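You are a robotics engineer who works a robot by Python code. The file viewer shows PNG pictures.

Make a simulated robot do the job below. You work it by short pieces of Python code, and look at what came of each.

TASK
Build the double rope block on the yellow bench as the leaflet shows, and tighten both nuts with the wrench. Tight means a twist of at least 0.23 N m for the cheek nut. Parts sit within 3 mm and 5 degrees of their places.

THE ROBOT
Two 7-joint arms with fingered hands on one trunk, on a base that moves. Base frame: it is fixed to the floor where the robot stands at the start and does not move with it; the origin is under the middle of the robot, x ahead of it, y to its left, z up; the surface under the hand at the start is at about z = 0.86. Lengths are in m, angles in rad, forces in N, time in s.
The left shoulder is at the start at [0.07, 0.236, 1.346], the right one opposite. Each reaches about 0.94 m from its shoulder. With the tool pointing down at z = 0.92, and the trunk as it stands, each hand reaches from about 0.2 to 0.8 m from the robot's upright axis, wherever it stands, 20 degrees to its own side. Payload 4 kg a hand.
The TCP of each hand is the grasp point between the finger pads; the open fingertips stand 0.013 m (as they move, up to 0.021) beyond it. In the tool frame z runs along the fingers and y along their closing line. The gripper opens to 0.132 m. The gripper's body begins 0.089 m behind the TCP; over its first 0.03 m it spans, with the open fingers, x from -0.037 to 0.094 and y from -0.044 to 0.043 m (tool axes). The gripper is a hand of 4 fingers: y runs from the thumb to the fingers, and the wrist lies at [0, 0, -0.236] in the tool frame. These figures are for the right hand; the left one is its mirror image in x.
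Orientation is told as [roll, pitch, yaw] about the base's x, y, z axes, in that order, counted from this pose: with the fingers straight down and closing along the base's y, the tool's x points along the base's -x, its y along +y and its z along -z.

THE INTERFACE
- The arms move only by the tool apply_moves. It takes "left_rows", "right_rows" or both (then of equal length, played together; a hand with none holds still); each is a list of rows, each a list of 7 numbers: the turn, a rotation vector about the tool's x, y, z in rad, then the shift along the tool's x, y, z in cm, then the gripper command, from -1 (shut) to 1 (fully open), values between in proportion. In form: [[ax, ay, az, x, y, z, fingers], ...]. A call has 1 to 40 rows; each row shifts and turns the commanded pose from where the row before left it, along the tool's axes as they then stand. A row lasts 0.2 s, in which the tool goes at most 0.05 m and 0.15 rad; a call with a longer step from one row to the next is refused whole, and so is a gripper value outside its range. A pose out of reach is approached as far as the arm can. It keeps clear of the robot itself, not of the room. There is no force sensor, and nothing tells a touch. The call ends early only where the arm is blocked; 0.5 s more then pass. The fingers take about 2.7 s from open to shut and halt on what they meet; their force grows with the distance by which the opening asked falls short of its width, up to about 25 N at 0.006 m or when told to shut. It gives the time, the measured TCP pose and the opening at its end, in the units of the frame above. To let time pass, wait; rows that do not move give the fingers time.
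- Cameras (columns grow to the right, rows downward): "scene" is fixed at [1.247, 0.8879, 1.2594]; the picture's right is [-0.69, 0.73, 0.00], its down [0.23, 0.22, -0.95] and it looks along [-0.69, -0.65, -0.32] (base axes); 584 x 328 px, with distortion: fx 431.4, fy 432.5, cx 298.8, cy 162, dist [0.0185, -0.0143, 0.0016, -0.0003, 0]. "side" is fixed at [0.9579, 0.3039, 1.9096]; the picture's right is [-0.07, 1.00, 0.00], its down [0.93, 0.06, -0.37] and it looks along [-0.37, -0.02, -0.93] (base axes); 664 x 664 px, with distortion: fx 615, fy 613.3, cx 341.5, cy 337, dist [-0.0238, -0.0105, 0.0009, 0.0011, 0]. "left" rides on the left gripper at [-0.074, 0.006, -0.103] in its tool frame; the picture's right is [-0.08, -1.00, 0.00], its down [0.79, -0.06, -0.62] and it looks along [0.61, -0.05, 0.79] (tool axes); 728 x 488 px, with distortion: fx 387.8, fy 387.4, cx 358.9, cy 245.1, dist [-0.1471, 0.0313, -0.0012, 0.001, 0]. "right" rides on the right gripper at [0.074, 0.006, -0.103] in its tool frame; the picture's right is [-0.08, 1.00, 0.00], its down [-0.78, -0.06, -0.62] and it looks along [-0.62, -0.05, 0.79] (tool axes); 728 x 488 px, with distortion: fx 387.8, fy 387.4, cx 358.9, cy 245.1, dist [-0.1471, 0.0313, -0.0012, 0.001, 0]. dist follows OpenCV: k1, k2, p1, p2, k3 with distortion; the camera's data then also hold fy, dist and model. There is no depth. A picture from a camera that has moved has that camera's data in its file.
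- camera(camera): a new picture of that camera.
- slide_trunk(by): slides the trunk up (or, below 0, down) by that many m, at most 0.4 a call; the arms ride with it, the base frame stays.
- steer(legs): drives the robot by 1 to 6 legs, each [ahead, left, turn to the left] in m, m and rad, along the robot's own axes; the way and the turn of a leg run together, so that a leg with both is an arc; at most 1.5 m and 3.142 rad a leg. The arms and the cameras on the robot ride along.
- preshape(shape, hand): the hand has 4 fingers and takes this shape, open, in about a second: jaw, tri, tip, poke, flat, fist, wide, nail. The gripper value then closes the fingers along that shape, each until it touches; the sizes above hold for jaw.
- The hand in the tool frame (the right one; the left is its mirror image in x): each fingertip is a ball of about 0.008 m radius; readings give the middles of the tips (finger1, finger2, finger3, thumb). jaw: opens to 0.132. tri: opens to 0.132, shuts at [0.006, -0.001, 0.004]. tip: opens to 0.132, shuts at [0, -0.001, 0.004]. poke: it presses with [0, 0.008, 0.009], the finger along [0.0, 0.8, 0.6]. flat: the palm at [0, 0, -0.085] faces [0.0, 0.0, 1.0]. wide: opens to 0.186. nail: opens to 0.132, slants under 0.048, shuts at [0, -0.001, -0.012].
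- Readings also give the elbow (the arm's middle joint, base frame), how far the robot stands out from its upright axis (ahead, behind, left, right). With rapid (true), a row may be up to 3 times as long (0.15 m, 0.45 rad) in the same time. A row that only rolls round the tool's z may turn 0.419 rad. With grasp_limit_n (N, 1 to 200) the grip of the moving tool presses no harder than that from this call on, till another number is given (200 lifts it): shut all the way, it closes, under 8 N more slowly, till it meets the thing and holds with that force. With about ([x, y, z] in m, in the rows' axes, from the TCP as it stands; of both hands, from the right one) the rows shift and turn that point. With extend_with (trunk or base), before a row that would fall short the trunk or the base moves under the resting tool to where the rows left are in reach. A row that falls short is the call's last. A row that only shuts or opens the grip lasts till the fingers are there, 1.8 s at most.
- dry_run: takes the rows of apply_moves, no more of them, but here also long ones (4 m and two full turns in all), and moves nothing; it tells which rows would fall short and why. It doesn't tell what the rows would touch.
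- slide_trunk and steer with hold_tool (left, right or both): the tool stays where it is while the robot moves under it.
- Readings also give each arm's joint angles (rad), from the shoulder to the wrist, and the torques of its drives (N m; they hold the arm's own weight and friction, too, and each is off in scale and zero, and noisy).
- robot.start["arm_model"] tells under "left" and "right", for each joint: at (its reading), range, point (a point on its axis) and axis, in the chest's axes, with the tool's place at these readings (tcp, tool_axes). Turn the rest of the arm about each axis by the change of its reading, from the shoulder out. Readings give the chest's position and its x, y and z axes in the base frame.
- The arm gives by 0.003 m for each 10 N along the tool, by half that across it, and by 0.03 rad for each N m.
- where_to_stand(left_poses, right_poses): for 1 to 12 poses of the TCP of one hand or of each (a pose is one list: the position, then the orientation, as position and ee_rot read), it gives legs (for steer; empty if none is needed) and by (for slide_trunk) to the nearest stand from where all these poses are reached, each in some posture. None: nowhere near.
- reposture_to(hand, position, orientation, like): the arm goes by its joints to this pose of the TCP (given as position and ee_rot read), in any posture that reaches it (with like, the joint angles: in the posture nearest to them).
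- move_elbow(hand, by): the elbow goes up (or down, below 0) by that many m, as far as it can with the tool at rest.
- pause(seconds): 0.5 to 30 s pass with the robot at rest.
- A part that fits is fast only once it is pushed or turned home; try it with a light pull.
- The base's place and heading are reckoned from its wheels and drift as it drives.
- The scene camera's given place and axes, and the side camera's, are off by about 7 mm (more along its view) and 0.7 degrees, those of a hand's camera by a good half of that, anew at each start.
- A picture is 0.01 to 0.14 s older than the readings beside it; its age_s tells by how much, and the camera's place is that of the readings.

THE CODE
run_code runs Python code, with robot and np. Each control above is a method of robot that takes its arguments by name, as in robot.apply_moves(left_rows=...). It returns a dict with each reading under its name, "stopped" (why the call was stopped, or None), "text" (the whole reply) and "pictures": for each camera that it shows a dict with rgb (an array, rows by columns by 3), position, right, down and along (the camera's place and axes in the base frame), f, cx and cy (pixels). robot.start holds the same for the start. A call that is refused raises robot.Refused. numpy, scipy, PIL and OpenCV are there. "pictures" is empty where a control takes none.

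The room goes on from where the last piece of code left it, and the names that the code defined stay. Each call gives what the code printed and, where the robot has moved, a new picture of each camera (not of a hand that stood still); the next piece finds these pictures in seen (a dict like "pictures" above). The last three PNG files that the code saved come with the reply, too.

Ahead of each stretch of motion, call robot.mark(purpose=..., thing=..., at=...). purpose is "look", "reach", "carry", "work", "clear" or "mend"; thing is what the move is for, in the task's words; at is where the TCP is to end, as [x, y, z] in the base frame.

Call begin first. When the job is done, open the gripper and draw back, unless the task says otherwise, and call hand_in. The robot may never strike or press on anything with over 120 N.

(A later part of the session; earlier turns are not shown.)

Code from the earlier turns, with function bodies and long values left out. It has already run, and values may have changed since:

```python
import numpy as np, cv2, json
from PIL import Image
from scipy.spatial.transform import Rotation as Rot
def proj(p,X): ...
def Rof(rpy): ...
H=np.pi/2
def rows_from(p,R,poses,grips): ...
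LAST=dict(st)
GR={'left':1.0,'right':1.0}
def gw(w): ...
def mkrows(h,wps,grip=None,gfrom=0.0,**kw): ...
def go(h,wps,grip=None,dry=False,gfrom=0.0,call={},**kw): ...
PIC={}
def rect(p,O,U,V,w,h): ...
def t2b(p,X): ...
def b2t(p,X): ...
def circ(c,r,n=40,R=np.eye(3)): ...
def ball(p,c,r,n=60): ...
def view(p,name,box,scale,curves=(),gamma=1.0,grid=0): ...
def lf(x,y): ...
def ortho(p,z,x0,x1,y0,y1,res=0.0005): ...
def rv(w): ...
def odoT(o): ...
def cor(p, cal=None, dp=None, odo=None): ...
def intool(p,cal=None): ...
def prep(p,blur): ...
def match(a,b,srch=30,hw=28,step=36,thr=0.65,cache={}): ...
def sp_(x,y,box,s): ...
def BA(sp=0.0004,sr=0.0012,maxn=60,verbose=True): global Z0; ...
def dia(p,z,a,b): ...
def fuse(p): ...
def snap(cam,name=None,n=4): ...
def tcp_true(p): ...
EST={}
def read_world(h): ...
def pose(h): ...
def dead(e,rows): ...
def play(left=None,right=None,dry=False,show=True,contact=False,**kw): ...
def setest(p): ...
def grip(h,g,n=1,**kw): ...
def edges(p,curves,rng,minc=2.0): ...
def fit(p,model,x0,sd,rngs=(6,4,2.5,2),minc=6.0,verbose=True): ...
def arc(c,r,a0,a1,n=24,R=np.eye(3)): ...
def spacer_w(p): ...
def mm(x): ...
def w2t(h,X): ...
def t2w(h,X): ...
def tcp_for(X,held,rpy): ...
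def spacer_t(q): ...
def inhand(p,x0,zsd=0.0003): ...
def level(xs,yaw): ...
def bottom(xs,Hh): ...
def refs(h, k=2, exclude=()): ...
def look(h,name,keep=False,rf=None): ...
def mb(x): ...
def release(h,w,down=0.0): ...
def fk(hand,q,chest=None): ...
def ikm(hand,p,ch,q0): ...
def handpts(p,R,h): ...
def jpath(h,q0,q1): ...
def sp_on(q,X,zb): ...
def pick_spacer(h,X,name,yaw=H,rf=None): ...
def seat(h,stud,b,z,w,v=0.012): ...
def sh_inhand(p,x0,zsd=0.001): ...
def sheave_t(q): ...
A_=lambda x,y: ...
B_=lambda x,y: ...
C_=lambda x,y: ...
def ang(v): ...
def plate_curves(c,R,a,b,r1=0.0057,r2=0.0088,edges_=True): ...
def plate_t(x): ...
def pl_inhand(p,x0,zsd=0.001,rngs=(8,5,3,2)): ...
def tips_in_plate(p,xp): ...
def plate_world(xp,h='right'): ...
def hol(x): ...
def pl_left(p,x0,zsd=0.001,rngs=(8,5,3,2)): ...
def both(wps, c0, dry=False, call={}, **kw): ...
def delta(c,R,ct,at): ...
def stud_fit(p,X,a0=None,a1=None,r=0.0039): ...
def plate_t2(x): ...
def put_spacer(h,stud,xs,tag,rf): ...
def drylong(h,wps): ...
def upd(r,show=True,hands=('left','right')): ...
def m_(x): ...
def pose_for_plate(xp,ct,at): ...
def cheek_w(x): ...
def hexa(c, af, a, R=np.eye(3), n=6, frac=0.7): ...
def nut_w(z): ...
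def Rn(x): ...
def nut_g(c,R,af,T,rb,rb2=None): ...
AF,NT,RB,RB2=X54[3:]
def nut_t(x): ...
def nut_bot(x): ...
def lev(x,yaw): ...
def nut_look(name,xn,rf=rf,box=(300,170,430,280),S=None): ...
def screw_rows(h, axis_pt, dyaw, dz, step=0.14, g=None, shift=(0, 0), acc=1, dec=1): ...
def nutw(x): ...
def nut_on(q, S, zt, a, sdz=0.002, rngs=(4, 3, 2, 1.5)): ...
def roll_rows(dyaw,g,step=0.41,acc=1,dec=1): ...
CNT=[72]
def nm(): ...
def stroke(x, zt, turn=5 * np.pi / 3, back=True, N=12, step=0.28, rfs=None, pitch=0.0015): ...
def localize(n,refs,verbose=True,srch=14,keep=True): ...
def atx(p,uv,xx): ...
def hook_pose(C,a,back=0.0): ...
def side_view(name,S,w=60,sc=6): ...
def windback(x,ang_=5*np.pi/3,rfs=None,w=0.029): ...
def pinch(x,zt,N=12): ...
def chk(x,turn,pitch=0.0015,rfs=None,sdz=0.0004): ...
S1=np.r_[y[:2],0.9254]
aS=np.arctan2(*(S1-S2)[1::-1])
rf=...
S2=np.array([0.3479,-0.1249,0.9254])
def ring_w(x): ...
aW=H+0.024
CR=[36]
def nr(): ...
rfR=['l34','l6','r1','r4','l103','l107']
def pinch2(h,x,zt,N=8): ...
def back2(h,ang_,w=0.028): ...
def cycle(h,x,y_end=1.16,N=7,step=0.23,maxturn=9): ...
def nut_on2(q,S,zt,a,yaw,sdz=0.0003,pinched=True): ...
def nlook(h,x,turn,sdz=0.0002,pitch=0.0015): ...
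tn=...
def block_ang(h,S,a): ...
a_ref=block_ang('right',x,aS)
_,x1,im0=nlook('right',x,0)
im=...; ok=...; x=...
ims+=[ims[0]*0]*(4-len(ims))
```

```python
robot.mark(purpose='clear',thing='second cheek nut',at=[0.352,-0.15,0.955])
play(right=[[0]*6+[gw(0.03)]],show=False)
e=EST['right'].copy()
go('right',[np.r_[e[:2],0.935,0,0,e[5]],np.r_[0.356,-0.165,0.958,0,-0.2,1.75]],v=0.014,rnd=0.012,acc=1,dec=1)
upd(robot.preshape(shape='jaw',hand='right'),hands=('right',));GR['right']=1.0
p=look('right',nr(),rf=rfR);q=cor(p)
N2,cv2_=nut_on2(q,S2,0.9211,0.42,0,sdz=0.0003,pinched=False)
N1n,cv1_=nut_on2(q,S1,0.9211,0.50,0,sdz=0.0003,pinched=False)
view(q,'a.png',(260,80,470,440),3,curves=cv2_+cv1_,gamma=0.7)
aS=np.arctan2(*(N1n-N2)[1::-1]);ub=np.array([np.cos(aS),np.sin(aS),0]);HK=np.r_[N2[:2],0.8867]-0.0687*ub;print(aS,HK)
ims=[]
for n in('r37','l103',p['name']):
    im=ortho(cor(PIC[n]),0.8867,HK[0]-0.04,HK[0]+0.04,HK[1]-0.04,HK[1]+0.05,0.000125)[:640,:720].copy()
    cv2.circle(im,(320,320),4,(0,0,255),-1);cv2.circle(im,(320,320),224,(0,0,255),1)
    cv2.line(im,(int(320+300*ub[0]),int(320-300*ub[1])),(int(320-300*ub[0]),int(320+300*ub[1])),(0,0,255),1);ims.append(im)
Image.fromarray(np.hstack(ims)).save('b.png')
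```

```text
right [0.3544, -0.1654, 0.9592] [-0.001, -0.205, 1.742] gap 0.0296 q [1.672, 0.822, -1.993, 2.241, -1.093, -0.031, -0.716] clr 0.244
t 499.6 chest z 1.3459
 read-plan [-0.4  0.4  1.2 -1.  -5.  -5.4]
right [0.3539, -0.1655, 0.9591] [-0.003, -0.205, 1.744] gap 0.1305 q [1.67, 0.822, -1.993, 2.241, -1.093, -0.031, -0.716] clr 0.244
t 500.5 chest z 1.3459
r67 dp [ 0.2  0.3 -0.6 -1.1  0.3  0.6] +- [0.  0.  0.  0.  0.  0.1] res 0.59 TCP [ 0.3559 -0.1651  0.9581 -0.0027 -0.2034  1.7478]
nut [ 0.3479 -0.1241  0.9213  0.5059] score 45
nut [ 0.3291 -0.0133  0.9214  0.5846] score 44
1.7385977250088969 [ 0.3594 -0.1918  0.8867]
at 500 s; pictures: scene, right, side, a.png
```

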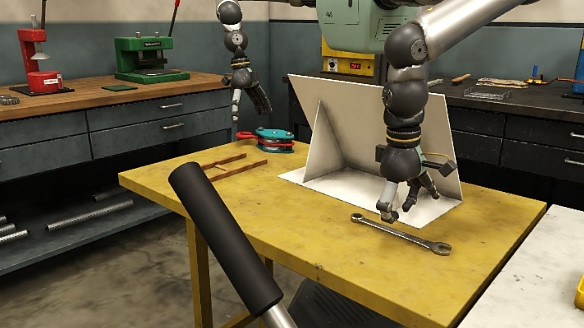

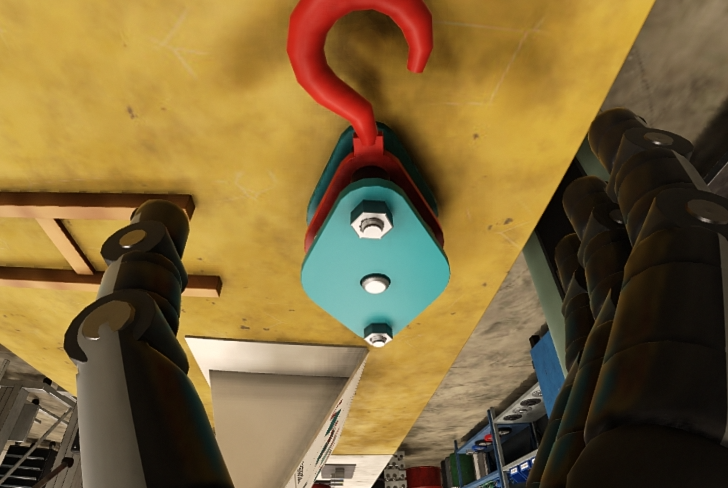

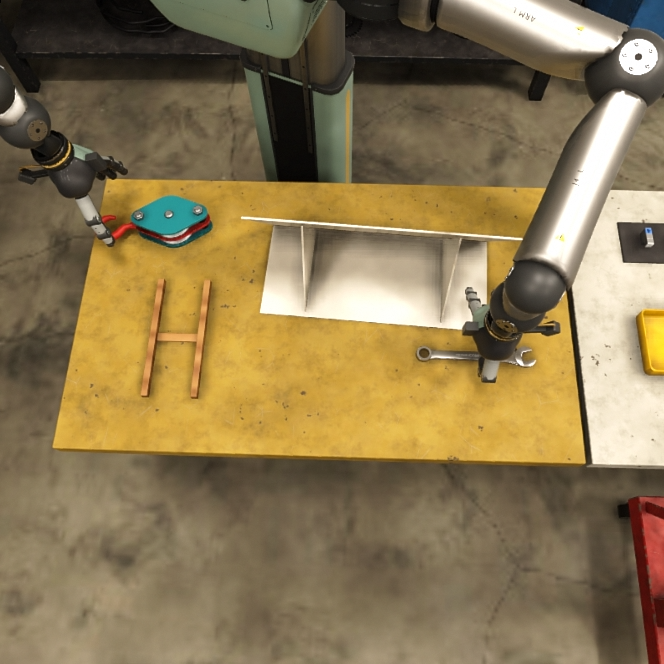

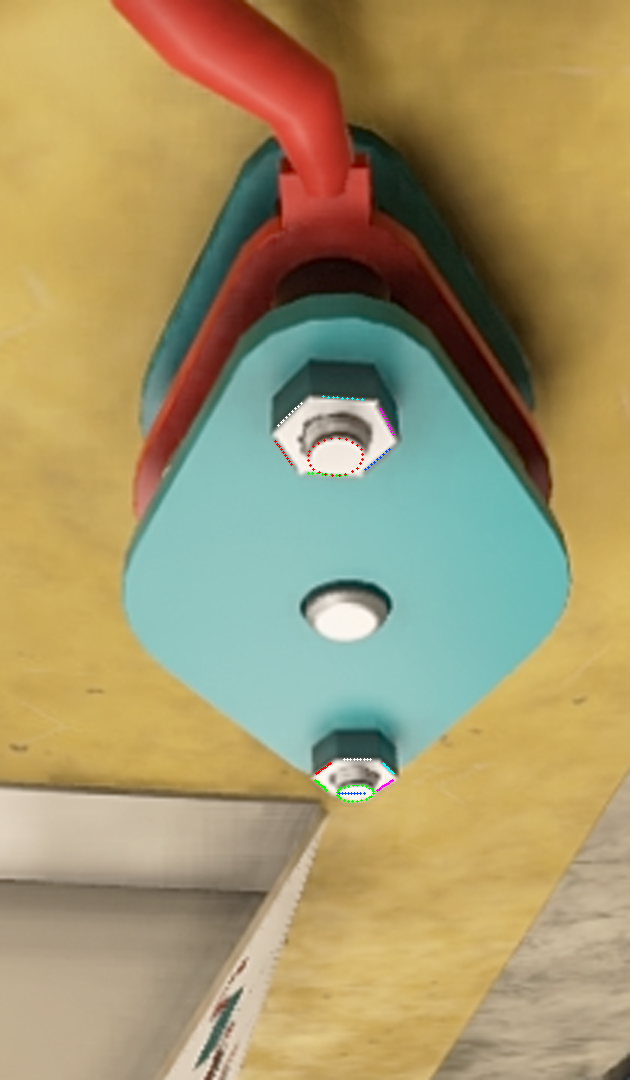

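```python
Image.fromarray(np.hstack(ims)).save('c.png')
pw=look('left',nm(),rf=['l16','l26','l31','l32','l53','l100']);qw=cor(pw)
def wr_curves(c,R,hw=0.0083,ts=(0.03,0.145),dz=-0.004,inner=True):
    # c: centre of the ring's top face; R columns: along the handle, across, up
    t=np.linspace(*ts,24);hz=dz-0.0008
    cv=[circ(c,0.0138,40,R)]
    for s in(1,-1): cv.append(c+np.c_[t,s*(hw+0*t),hz+0*t]@R.T)
    if inner: cv.append(circ(c,0.0097,30,R))
    return cv
def mw(x): return wr_curves(np.r_[x[:2],0.8712],rv([0,0,x[2]]),hw=x[3])
xw=fit(qw,mw,[0.5709,0.4251,aW,0.0083],[.001,.001,.02,.001],rngs=(4,3,2,1.5),minc=3)
im=ortho(qw,0.8675,0.545,0.595,0.40,0.60,0.000125)
for k in range(0,21): cv2.line(im,(k*80,0),(k*80,10),(0,0,255),1)
for k in range(0,6): cv2.line(im,(0,k*80),(10,k*80),(0,0,255),1)
Image.fromarray(im).save('b.png')
view(qw,'a.png',(300,230,410,360),7,curves=mw(xw),gamma=0.7)
```

```text
l109 dp [-0.2  0.8 -0.7 -0.2  0.9  0.6] +- [0.1 0.  0.1 0.2 0.3 0.2] res 0.44 TCP [0.5699 0.5229 0.9013 0.086  0.003  1.5924]
fit [0.5716 0.4253 1.6088 0.008 ] +- [0.0001 0.0001 0.0012 0.0001] n 75 res px 0.33
at 500 s; pictures: b.png, a.png
```

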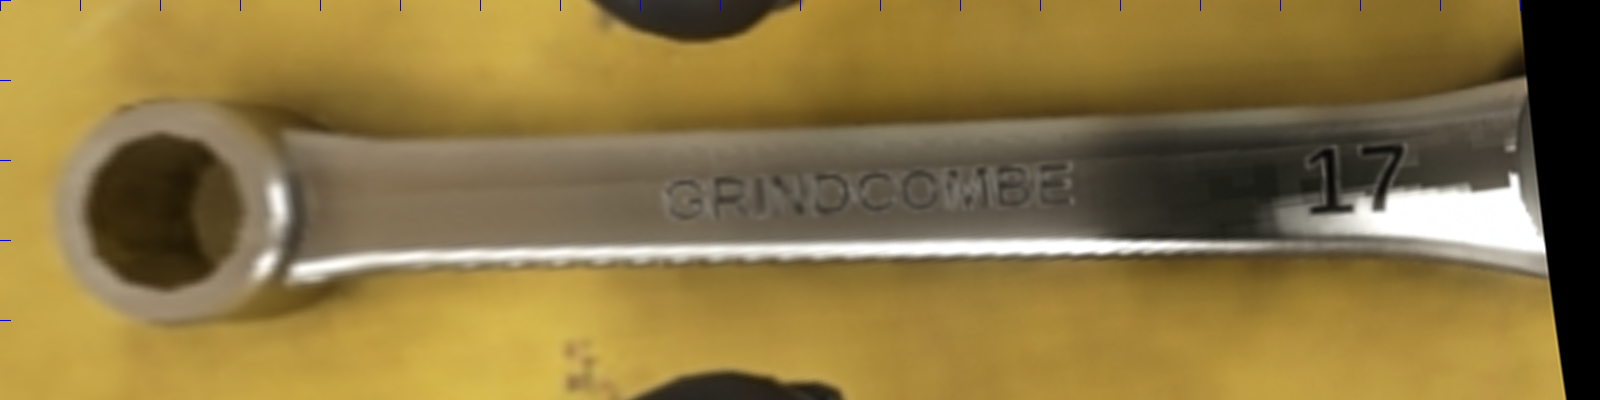

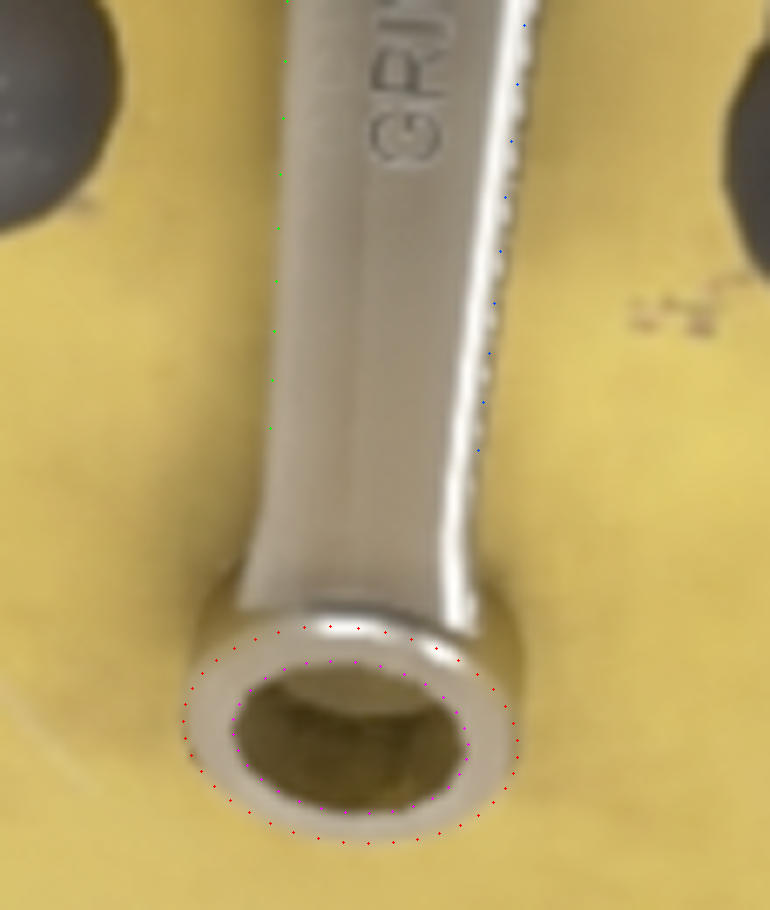

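```python
aW=H+0.027;WG=np.array([0.5684,0.523,0.868])
robot.mark(purpose='reach',thing='wrench',at=[0.568,0.523,0.859])
rp=np.array([0.09,0,aW]);tg=tcp_for(WG,np.array([0,-0.001,-0.0100]),rp);tg[2]=0.8595;print(tg)
L=mkrows('left',[tg+[0,0,0.02,0,0,0],tg],v=0.008,acc=1,dec=4)
g0=hook_pose(HK-0.002*ub,aS,0.03)
Rr=mkrows('right',[hook_pose(HK-0.002*ub+[0,0,0.012],aS,0.05),g0],v=0.015,w=0.1,rnd=0.02,acc=1,dec=2,grip=gw(0.072))
print(len(L),len(Rr))
r=play(left=L,right=Rr,dry=True)
play(left=L,right=Rr)
pw=look('left',nm(),rf=['l16','l26','l31','l32','l53','l100','l109']);qw=cor(pw)
print(w2t('left',WG),LAST['left_fingertips'])
view(qw,'a.png',(200,160,520,430),3.6,curves=wr_curves(np.array([0.5712,0.4252,0.8712]),rv([0,0,aW])),gamma=0.7)
pr=snap('right',nr());localize(pr['name'],['r1','r4','l34','l52','r29','r67'],keep=False);qr=cor(pr);print(w2t('right',HK),LAST['right_fingertips'])
view(qr,'b.png',(180,60,560,340),3,curves=[circ(HK,0.028),circ(HK,0.001)],gamma=0.7)
```

```text
[0.5665 0.5229 0.8595 0.09   0.     1.5978]
8 9
9 every row is in reach
left fingertips at the last pose, as now bent (base frame): [[0.468, 0.541, 0.878], [0.547, 0.52, 0.872], [0.467, 0.495, 0.881], [0.593, 0.521, 0.869]]
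right fingertips at the last pose, as now bent (base frame): [[0.291, -0.243, 0.892], [0.29, -0.226, 0.908], [0.286, -0.21, 0.924], [0.432, -0.203, 0.908]]
left [0.5663, 0.5211, 0.8596] [0.093, -0.001, 1.596] gap 0.0282 q [1.627, 1.477, -2.204, 1.634, -1.073, 0.012, -1.063] clr 0.049
right [0.3625, -0.2186, 0.9114] [0.005, -0.748, 1.74] gap 0.0741 q [1.489, 1.005, -2.068, 1.768, -0.836, 0.578, -1.302] clr 0.297
t 502.8 chest z 1.3434
 read-plan [-0.8 -0.5  0.1  3.  -1.   0.8]
 read-plan [ 0.7 -0.7 -0.5  5.   2.   4. ]
l110 dp [ 0.7  0.4 -0.9 -0.2  0.7  0.7] +- [0.1 0.1 0.1 0.3 0.3 0.3] res 0.5 TCP [ 0.5667  0.5228  0.8596  0.0928 -0.002   1.5997]
[-0.0002 -0.0009 -0.0085] [[-0.0235, 0.1003, -0.0101], [0.0004, 0.0216, -0.0106], [0.0229, 0.1031, -0.0132], [-0.0004, -0.0243, -0.0122]]
r68 dp [-1.1  0.6 -0.9  0.4 -1.2 -1.5] +- [0.  0.  0.  0.1 0.1 0.1] res 0.82 TCP [ 0.3631 -0.2174  0.9111  0.003  -0.7481  1.7412]
[-0.0024 -0.0008  0.0354] [[0.0225, 0.0439, 0.0047], [0.0005, 0.0443, 0.0051], [-0.0236, 0.0446, 0.005], [0.0001, -0.047, 0.0037]]
at 503 s; pictures: scene, right, left, side, a.png, b.png
```

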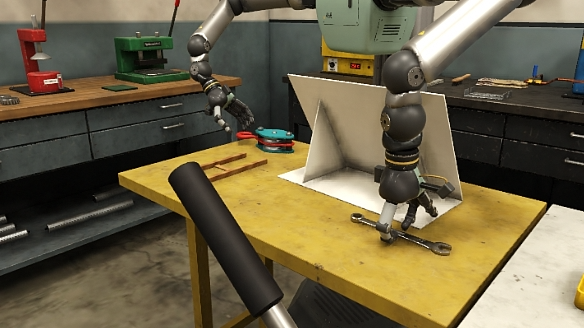

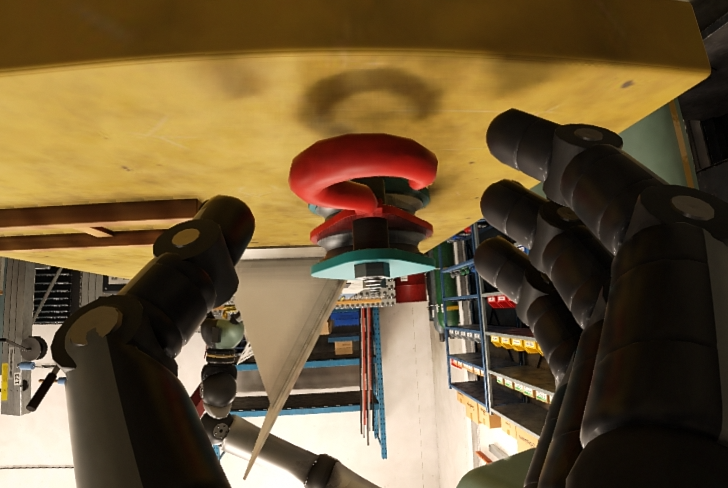

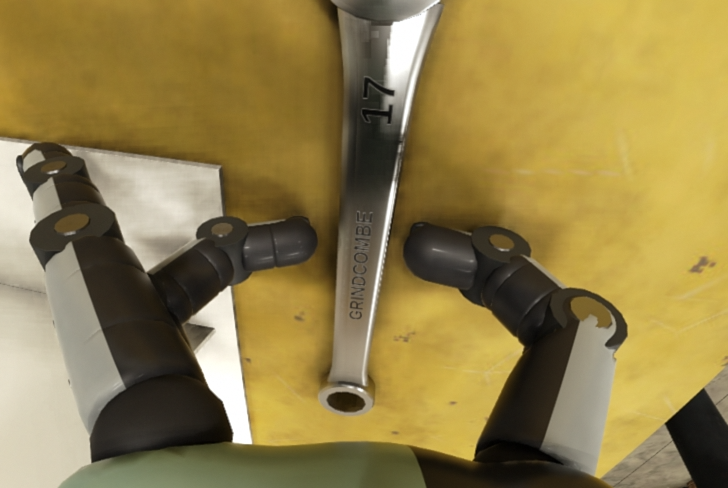

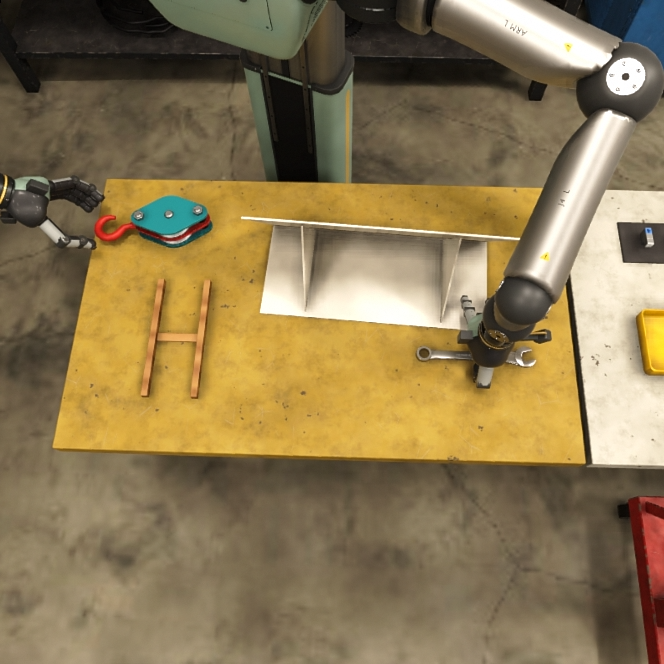

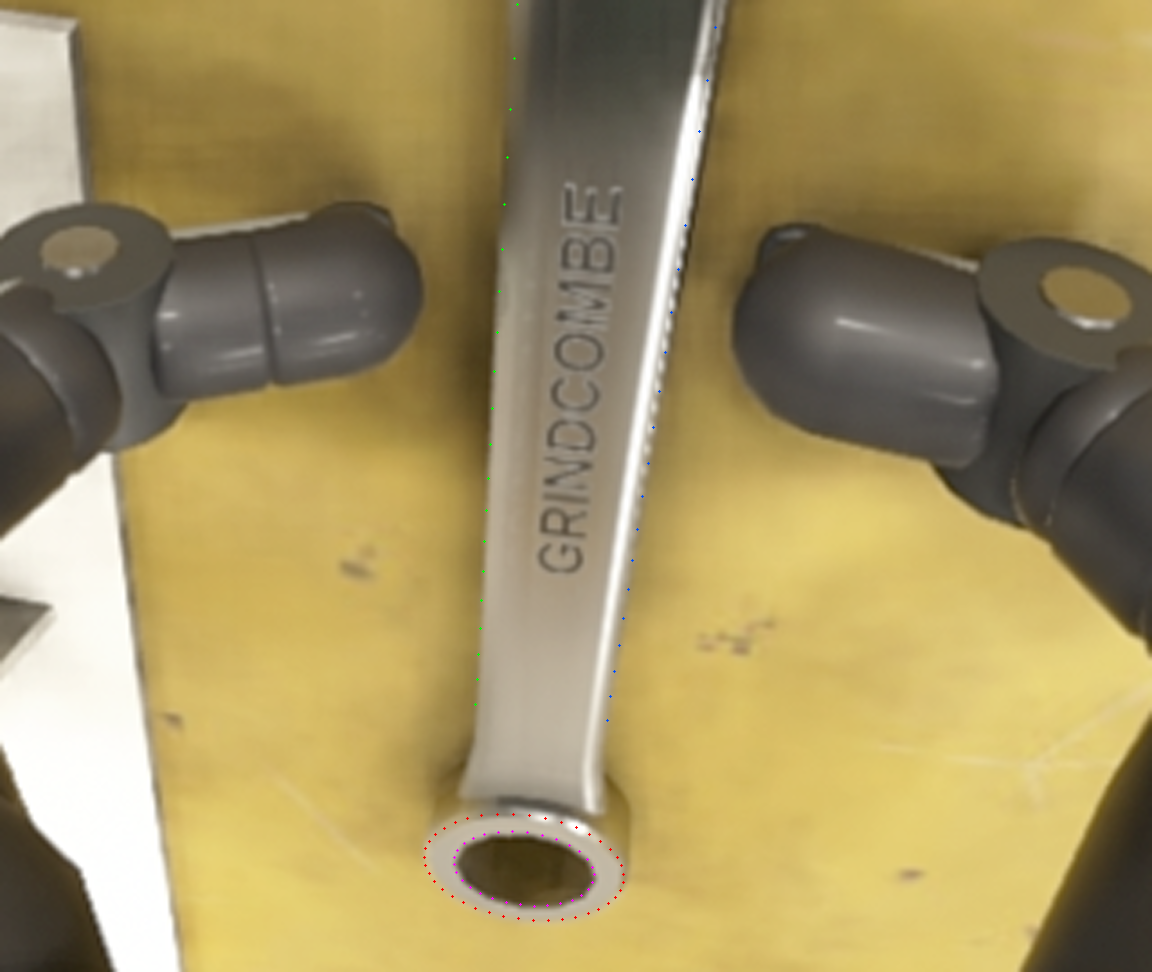

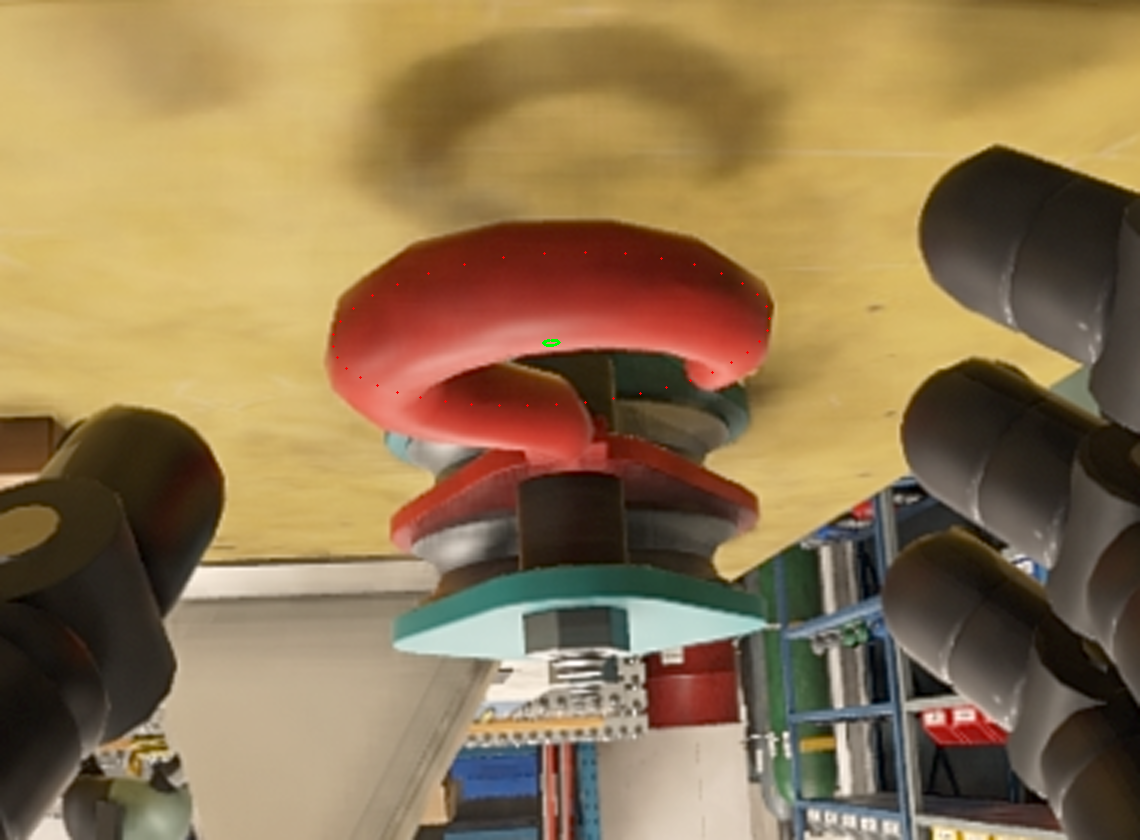

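```python
import inspect
pl=snap('left','tmpL');pr=snap('right','tmpR');ps=snap('side','tmpS')
Image.fromarray(pl['rgb']).save('a.png');Image.fromarray(pr['rgb']).save('b.png');Image.fromarray(ps['rgb']).save('c.png')
print({k:v for k,v in LAST.items() if k not in('pictures','text')})
```

```text
{'stopped': None, 't': 502.8, 'left_position': [0.5663, 0.5211, 0.8596], 'left_ee_rot': [0.093, -0.001, 1.596], 'left_finger_gap': 0.0282, 'left_shape': 'nail', 'left_fingertips': [[-0.0235, 0.1003, -0.0101], [0.0004, 0.0216, -0.0106], [0.0229, 0.1031, -0.0132], [-0.0004, -0.0243, -0.0122]], 'left_joint angles': [1.627, 1.477, -2.204, 1.634, -1.073, 0.012, -1.063], 'left_joint torques': [9.04, 0.08, 7.95, 0.49, -0.25, -0.03, -0.09], 'left_elbow': [0.3711, 0.6044, 1.3293], 'right_position': [0.3625, -0.2186, 0.9114], 'right_ee_rot': [0.005, -0.748, 1.74], 'right_finger_gap': 0.0741, 'right_shape': 'jaw', 'right_fingertips': [[0.0225, 0.0439, 0.0047], [0.0005, 0.0443, 0.0051], [-0.0236, 0.0446, 0.005], [0.0001, -0.047, 0.0037]], 'right_joint angles': [1.489, 1.005, -2.068, 1.768, -0.836, 0.578, -1.302], 'right_joint torques': [19.1, 1.41, 6.3, -0.33, 0.31, 0.69, -0.09], 'right_elbow': [0.1561, -0.4737, 1.3098], 'trunk travel left (down, up)': [-0.825, 0.115], 'robot x, y, heading': [0.0603, 0.0991, -0.336], 'stands out': [0.532, 0.288, 0.662, 0.594], 'chest position': [0.0636, 0.1006, 1.3434], 'chest axes': [[0.9446, -0.3281, -0.0027], [0.3281, 0.9447, -0.0007], [0.0028, -0.0002, 1.0]], 'arm_model': {'left': {'at': [-0.12462, 2.00329, -0.04346, 2.26177, -1.15785, 0.21625, -2.38656], 'range': [[-1.15192, 2.96706], [-0.40143, 2.56563], [-2.56563, 2.56563], [0.03491, 2.51327], [-1.46608, 1.46608], [-2.00713, 2.00713], [-3.00197, 3.00197]], 'point': [[0.0657, 0.1601, 0.0008], [0.0657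, 0.2333, 0.0009], [0.071, 0.3279, 0.0444], [0.1143, 0.5491, 0.1409], [0.3393, 0.4134, 0.0387], [0.3513, 0.4258, -0.0379], [0.3516, 0.4259, -0.0929]], 'axis': [[0.0, -1.0, -0.0016], [0.9926, 0.0002, -0.1211], [-0.0507, -0.9073, -0.4175], [-0.1529, 0.4202, -0.8945], [-0.668, -0.7109, -0.2198], [-0.7284, 0.6852, -0.0024], [-0.0054, -0.0022, 1.0]], 'slides': [False, False, False, False, False, False, False], 'tcp': [0.3525, 0.4263, -0.2742], 'tool_axes': [[-1.0, -0.0002, -0.0054], [-0.0002, 1.0, 0.0022], [0.0054, 0.0022, -1.0]]}, 'right': {'at': [1.83068, 0.19775, -1.76994, 1.44182, -1.45718, 0.26948, 1.23482], 'range': [[-1.15192, 2.96706], [-0.40143, 2.56563], [-2.56563, 2.56563], [0.03491, 2.51327], [-1.46608, 1.46608], [-2.00713, 2.00713], [-3.00197, 3.00197]], 'point': [[0.0657, -0.1644, 0.0002], [0.0657, -0.2377, 0.0001], [0.1644, -0.2582, 0.0266], [0.402, -0.2759, 0.0842], [0.5306, -0.0259, 0.0631], [0.5507, -0.0326, -0.0124], [0.551, -0.0325, -0.0674]], 'axis': [[0.0, -1.0, -0.0016], [0.2601, 0.0016, -0.9656], [0.9468, -0.1968, 0.2547], [-0.2174, 0.1925, 0.9569], [0.9084, -0.3188, 0.2705], [0.3302, 0.9439, 0.0036], [0.0054, 0.0019, -1.0]], 'slides': [False, False, False, False, False, False, False], 'tcp': [0.552, -0.0322, -0.2488], 'tool_axes': [[-1.0, 0.0006, -0.0054], [0.0005, 1.0, 0.0019], [0.0054, 0.0019, -1.0]]}}, "left joints allow a turn about the tool's z of": [1.92, -4.014], "right joints allow a turn about the tool's z of": [4.363, -1.745], 'left hand out of reach, approached as far as the arm can': 'row 25 (row 25: joint 3, 5 at its end (1 is at the shoulder); short by 0.028 m and 0.0 rad)'}
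at 503 s; pictures: a.png, b.png, c.png
```

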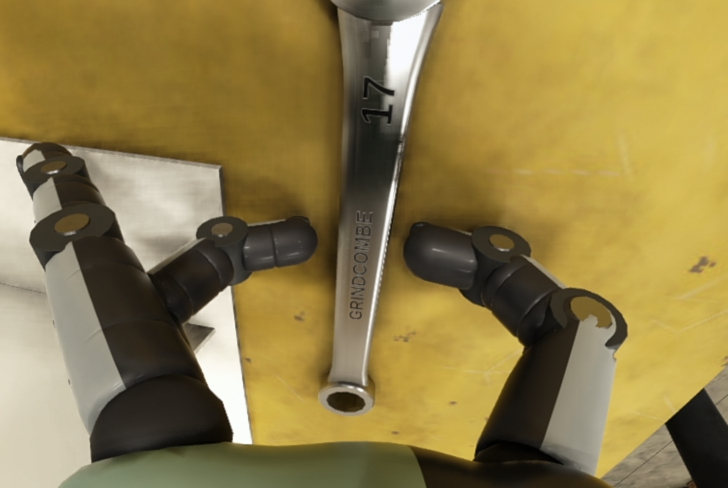

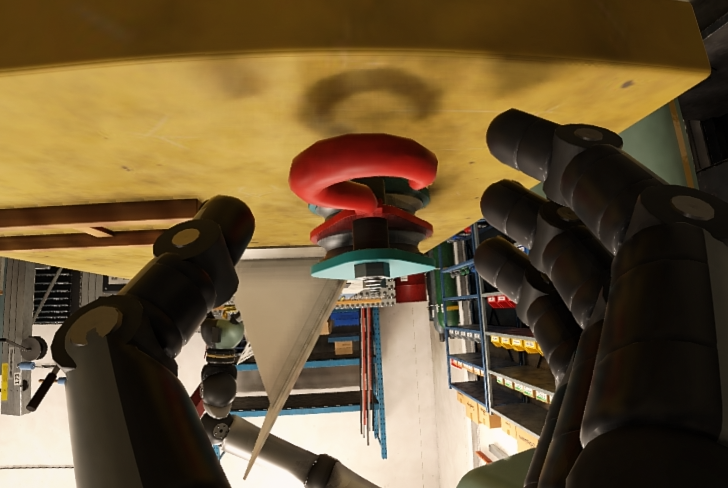

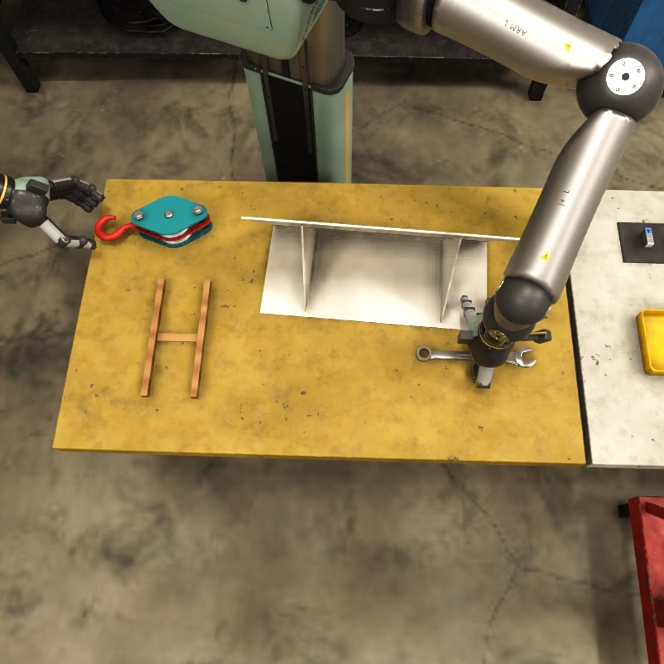

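```python
robot.mark(purpose='reach',thing='wrench',at=[0.567,0.523,0.858])
e=EST['left'].copy();e[2]=0.8582
go('left',[e],acc=0,dec=0,call=dict(show=False))
r=grip('left',-1.0,1,grasp_limit_n=9)
print(LAST['left_fingertips'],LAST['left_joint torques'])
e=EST['left'].copy();R_=Rof(e[3:])
robot.mark(purpose='carry',thing='wrench',at=[float(e[0]),float(e[1]),0.89])
ps=[(e[:3]+[0,0,d],R_) for d in(0.002,0.006,0.013,0.021,0.028,0.032)]
play(left=rows_from(e[:3],R_,ps,[-1.0]*len(ps)))
print(LAST['left_fingertips'],LAST['left_joint torques'])
q=snap('left','l111');Image.fromarray(q['rgb']).save('a.png')
s=snap('scene','c7');Image.fromarray(s['rgb']).resize((1168,656),Image.BICUBIC).save('b.png')
```

```text
left [0.5675, 0.5203, 0.859] [0.093, -0.001, 1.596] gap 0.0128 q [1.623, 1.471, -2.204, 1.63, -1.068, 0.014, -1.061] clr 0.049
t 504.9 chest z 1.3436
 read-plan [-0.1 -0.6  0.8  0.1  0.6 -0.7]
[[-0.0233, 0.0925, -0.0041], [-0.0006, 0.0118, -0.0105], [0.0223, 0.0974, -0.0082], [0.0005, -0.0175, -0.0133]] [8.85, -0.58, 7.73, -0.04, 0.11, 0.01, -0.07]
left [0.5669, 0.5203, 0.8903] [0.093, -0.001, 1.596] gap 0.0075 q [1.679, 1.527, -2.142, 1.677, -1.189, -0.002, -1.07] clr 0.053
t 506.5 chest z 1.3436
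 read-plan [-0.6 -0.4 -0.2  0.1  0.3 -0.4]
[[-0.0226, 0.0815, 0.002], [0.0004, 0.0119, -0.0091], [0.023, 0.0791, 0.0031], [-0.0005, -0.0165, -0.0121]] [8.68, -1.18, 8.71, 0.4, -0.16, 0.08, -0.11]
at 507 s; pictures: scene, left, side, a.png, b.png
```

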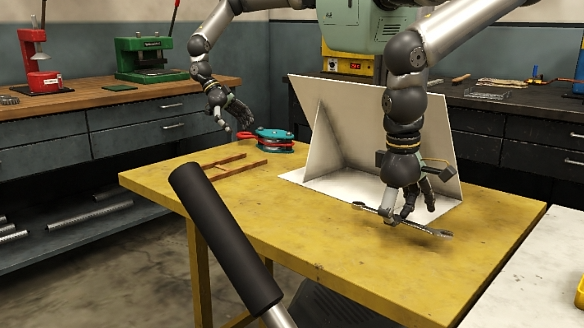

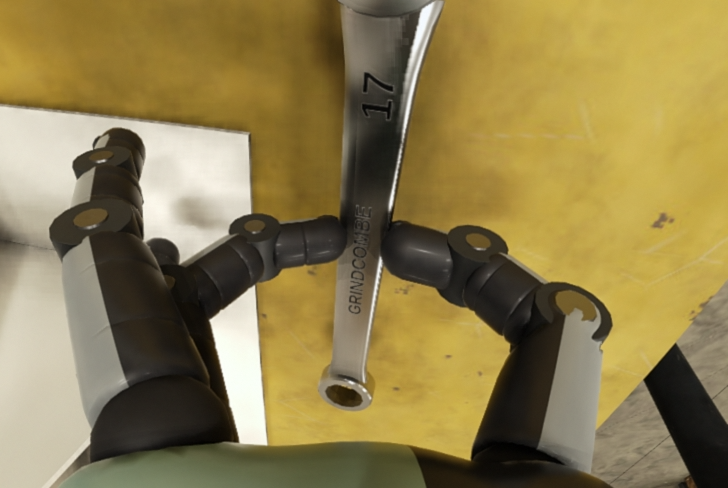

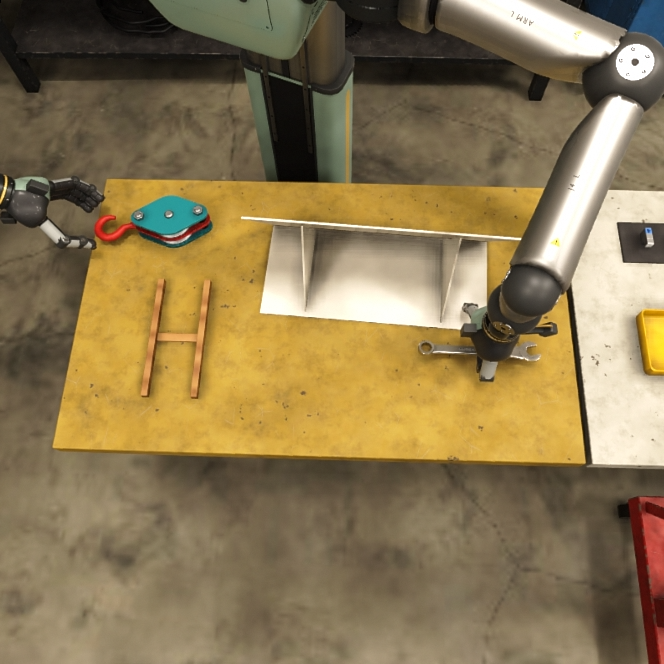

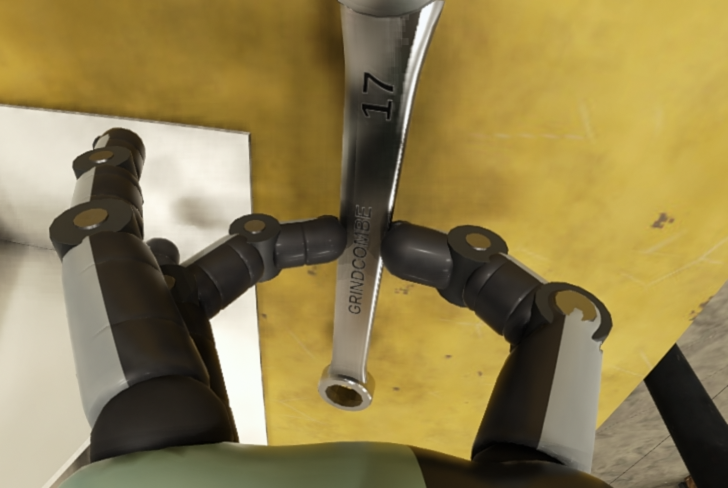

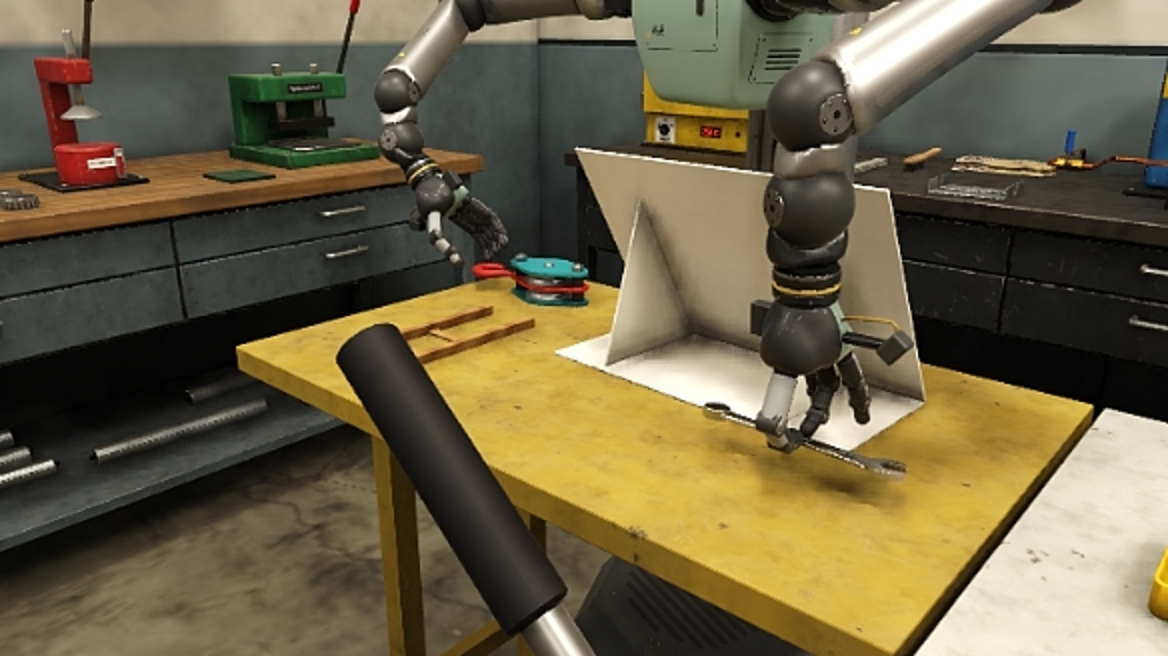

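```python
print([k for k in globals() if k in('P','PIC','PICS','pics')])
def getp(n):
    for k in('P','PIC','PICS','pics'):
        if k in globals() and isinstance(globals()[k],dict) and n in globals()[k]: return globals()[k][n]
a=view(getp('l110'),None,(290,190,450,430),4);b=view(getp('l111'),None,(290,190,450,430),4)
Image.fromarray(np.hstack([a,b])).save('a.png')
view(getp('l111'),'b.png',(305,355,390,425),11,grid=10)
view(getp('c7'),'c.png',(335,180,470,255),8,grid=10)
```

```text
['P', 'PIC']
at 507 s; pictures: a.png, b.png, c.png
```

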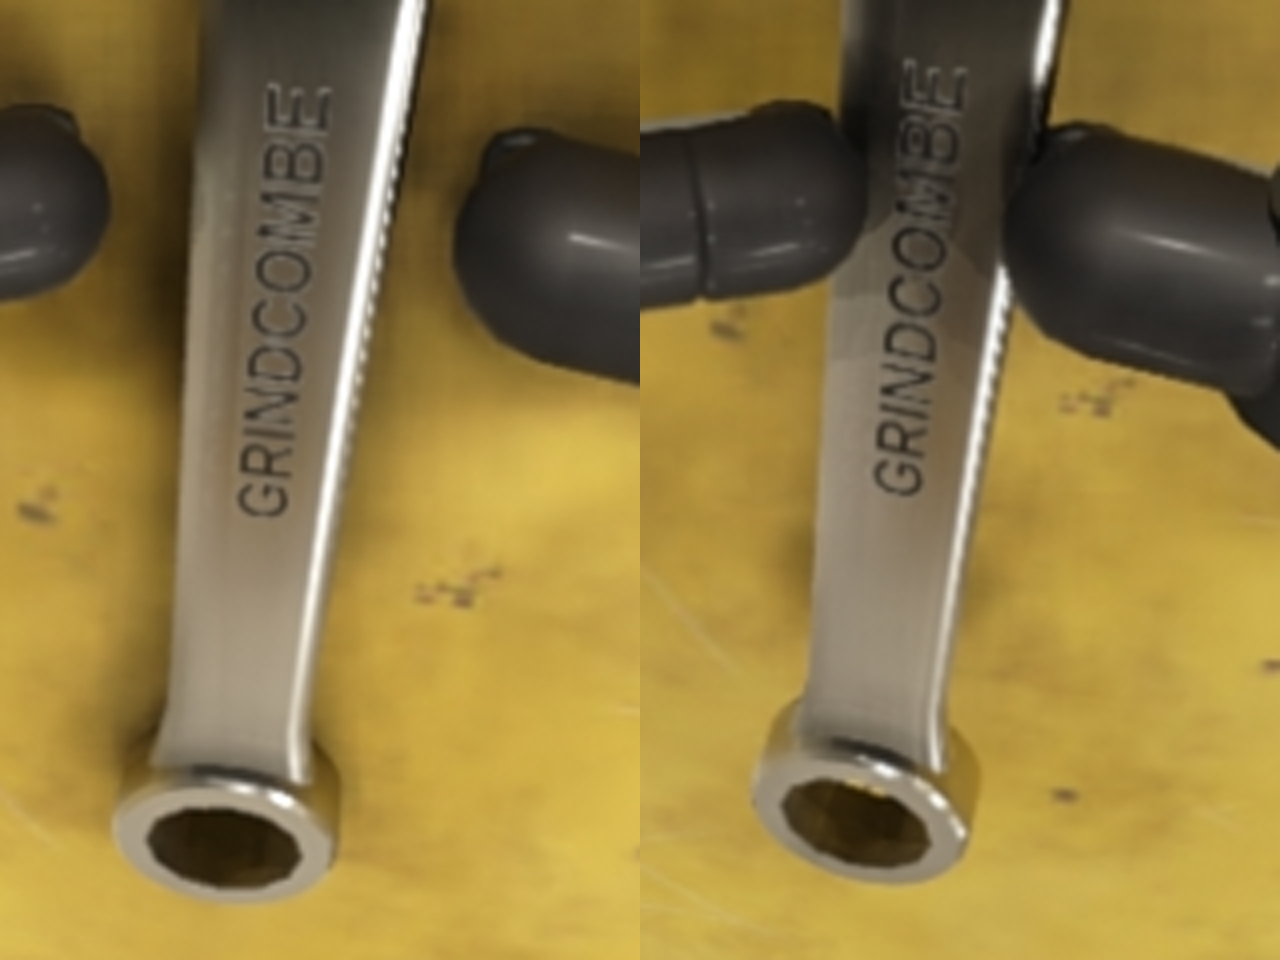

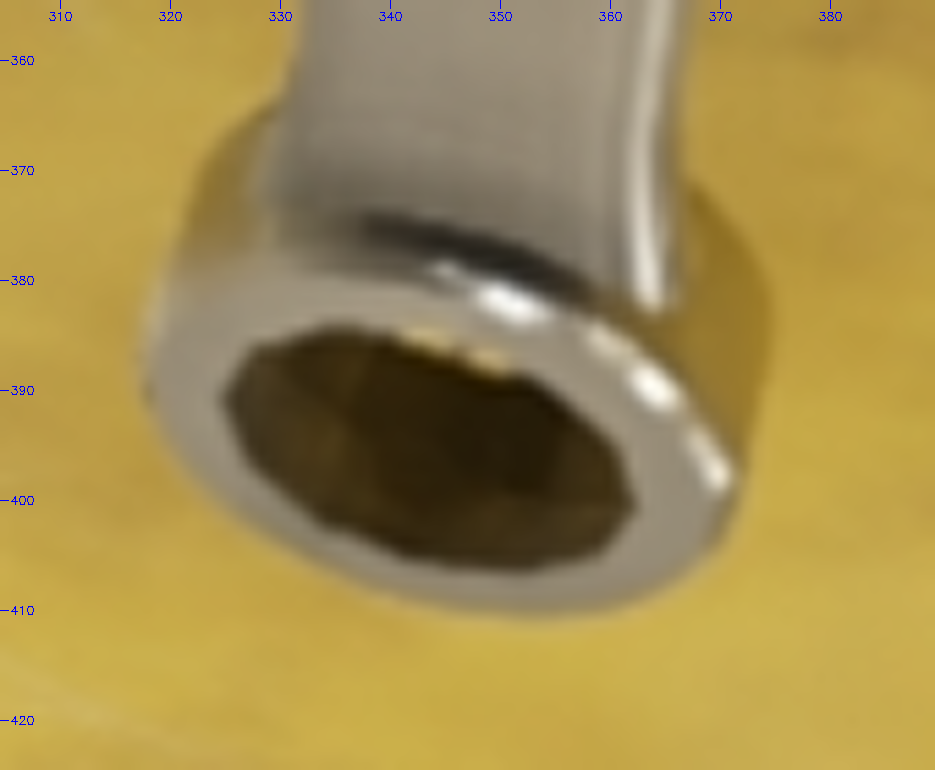

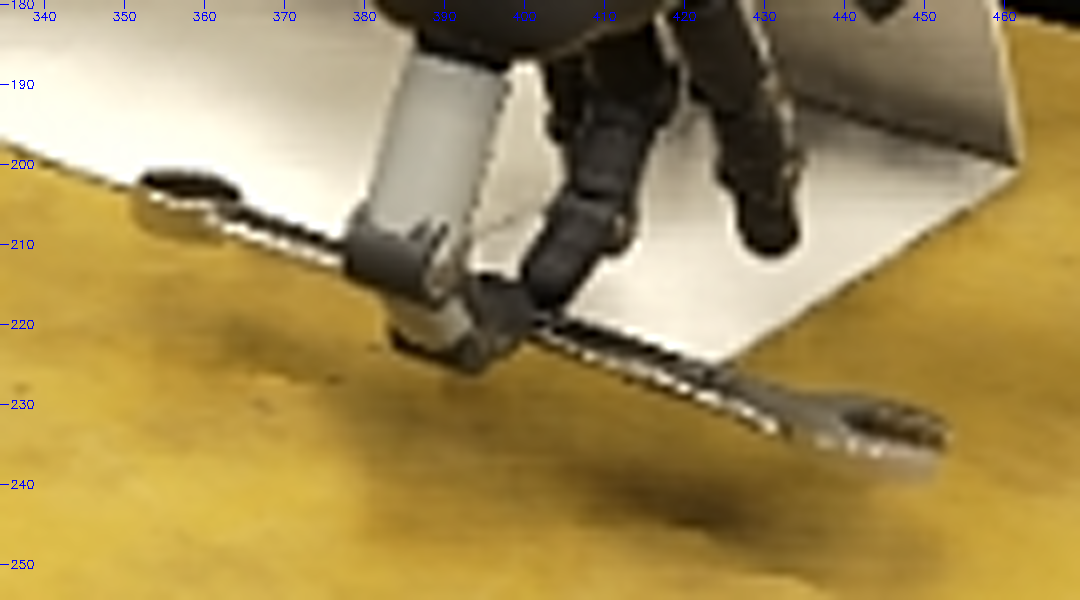

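```python
p0=getp('l110');p1=getp('l111')
q0=intool(p0);q1=intool(p1)
RT=np.array([[-1,0,0],[0,1,0],[0,0,-1]],float) # along handle = tool -x, across = tool y, up = -z
def wR(r): return rv(r)@RT
e0=np.array([0.5667,0.5228,0.8596,0.0928,-0.002,1.5997]);Rt0=Rof(e0[3:])
c0=Rt0.T@(np.array([0.5712,0.4252,0.8712])-e0[:3]);Rw0=Rt0.T@rv([0,0,aW]);print(c0,Rot.from_matrix(Rw0@RT.T).as_rotvec())
def poly12(c,R,r=0.0099,a0=0.0):
    out=[]
    V=[c+R@np.array([r*np.cos(a0+k*np.pi/6),r*np.sin(a0+k*np.pi/6),0]) for k in range(13)]
    for k in range(12):
        for t in (0.0,0.33,0.67): out.append(V[k]*(1-t)+V[k+1]*t)
    return np.array(out)
view(q0,'a.png',(305,355,390,425),11,curves=[circ(c0,0.0138,40,Rw0),poly12(c0,Rw0)])
```

```text
[ 0.0977 -0.0006 -0.0119] [0.0928 0.0019 0.002 ]
at 507 s; pictures: a.png
```

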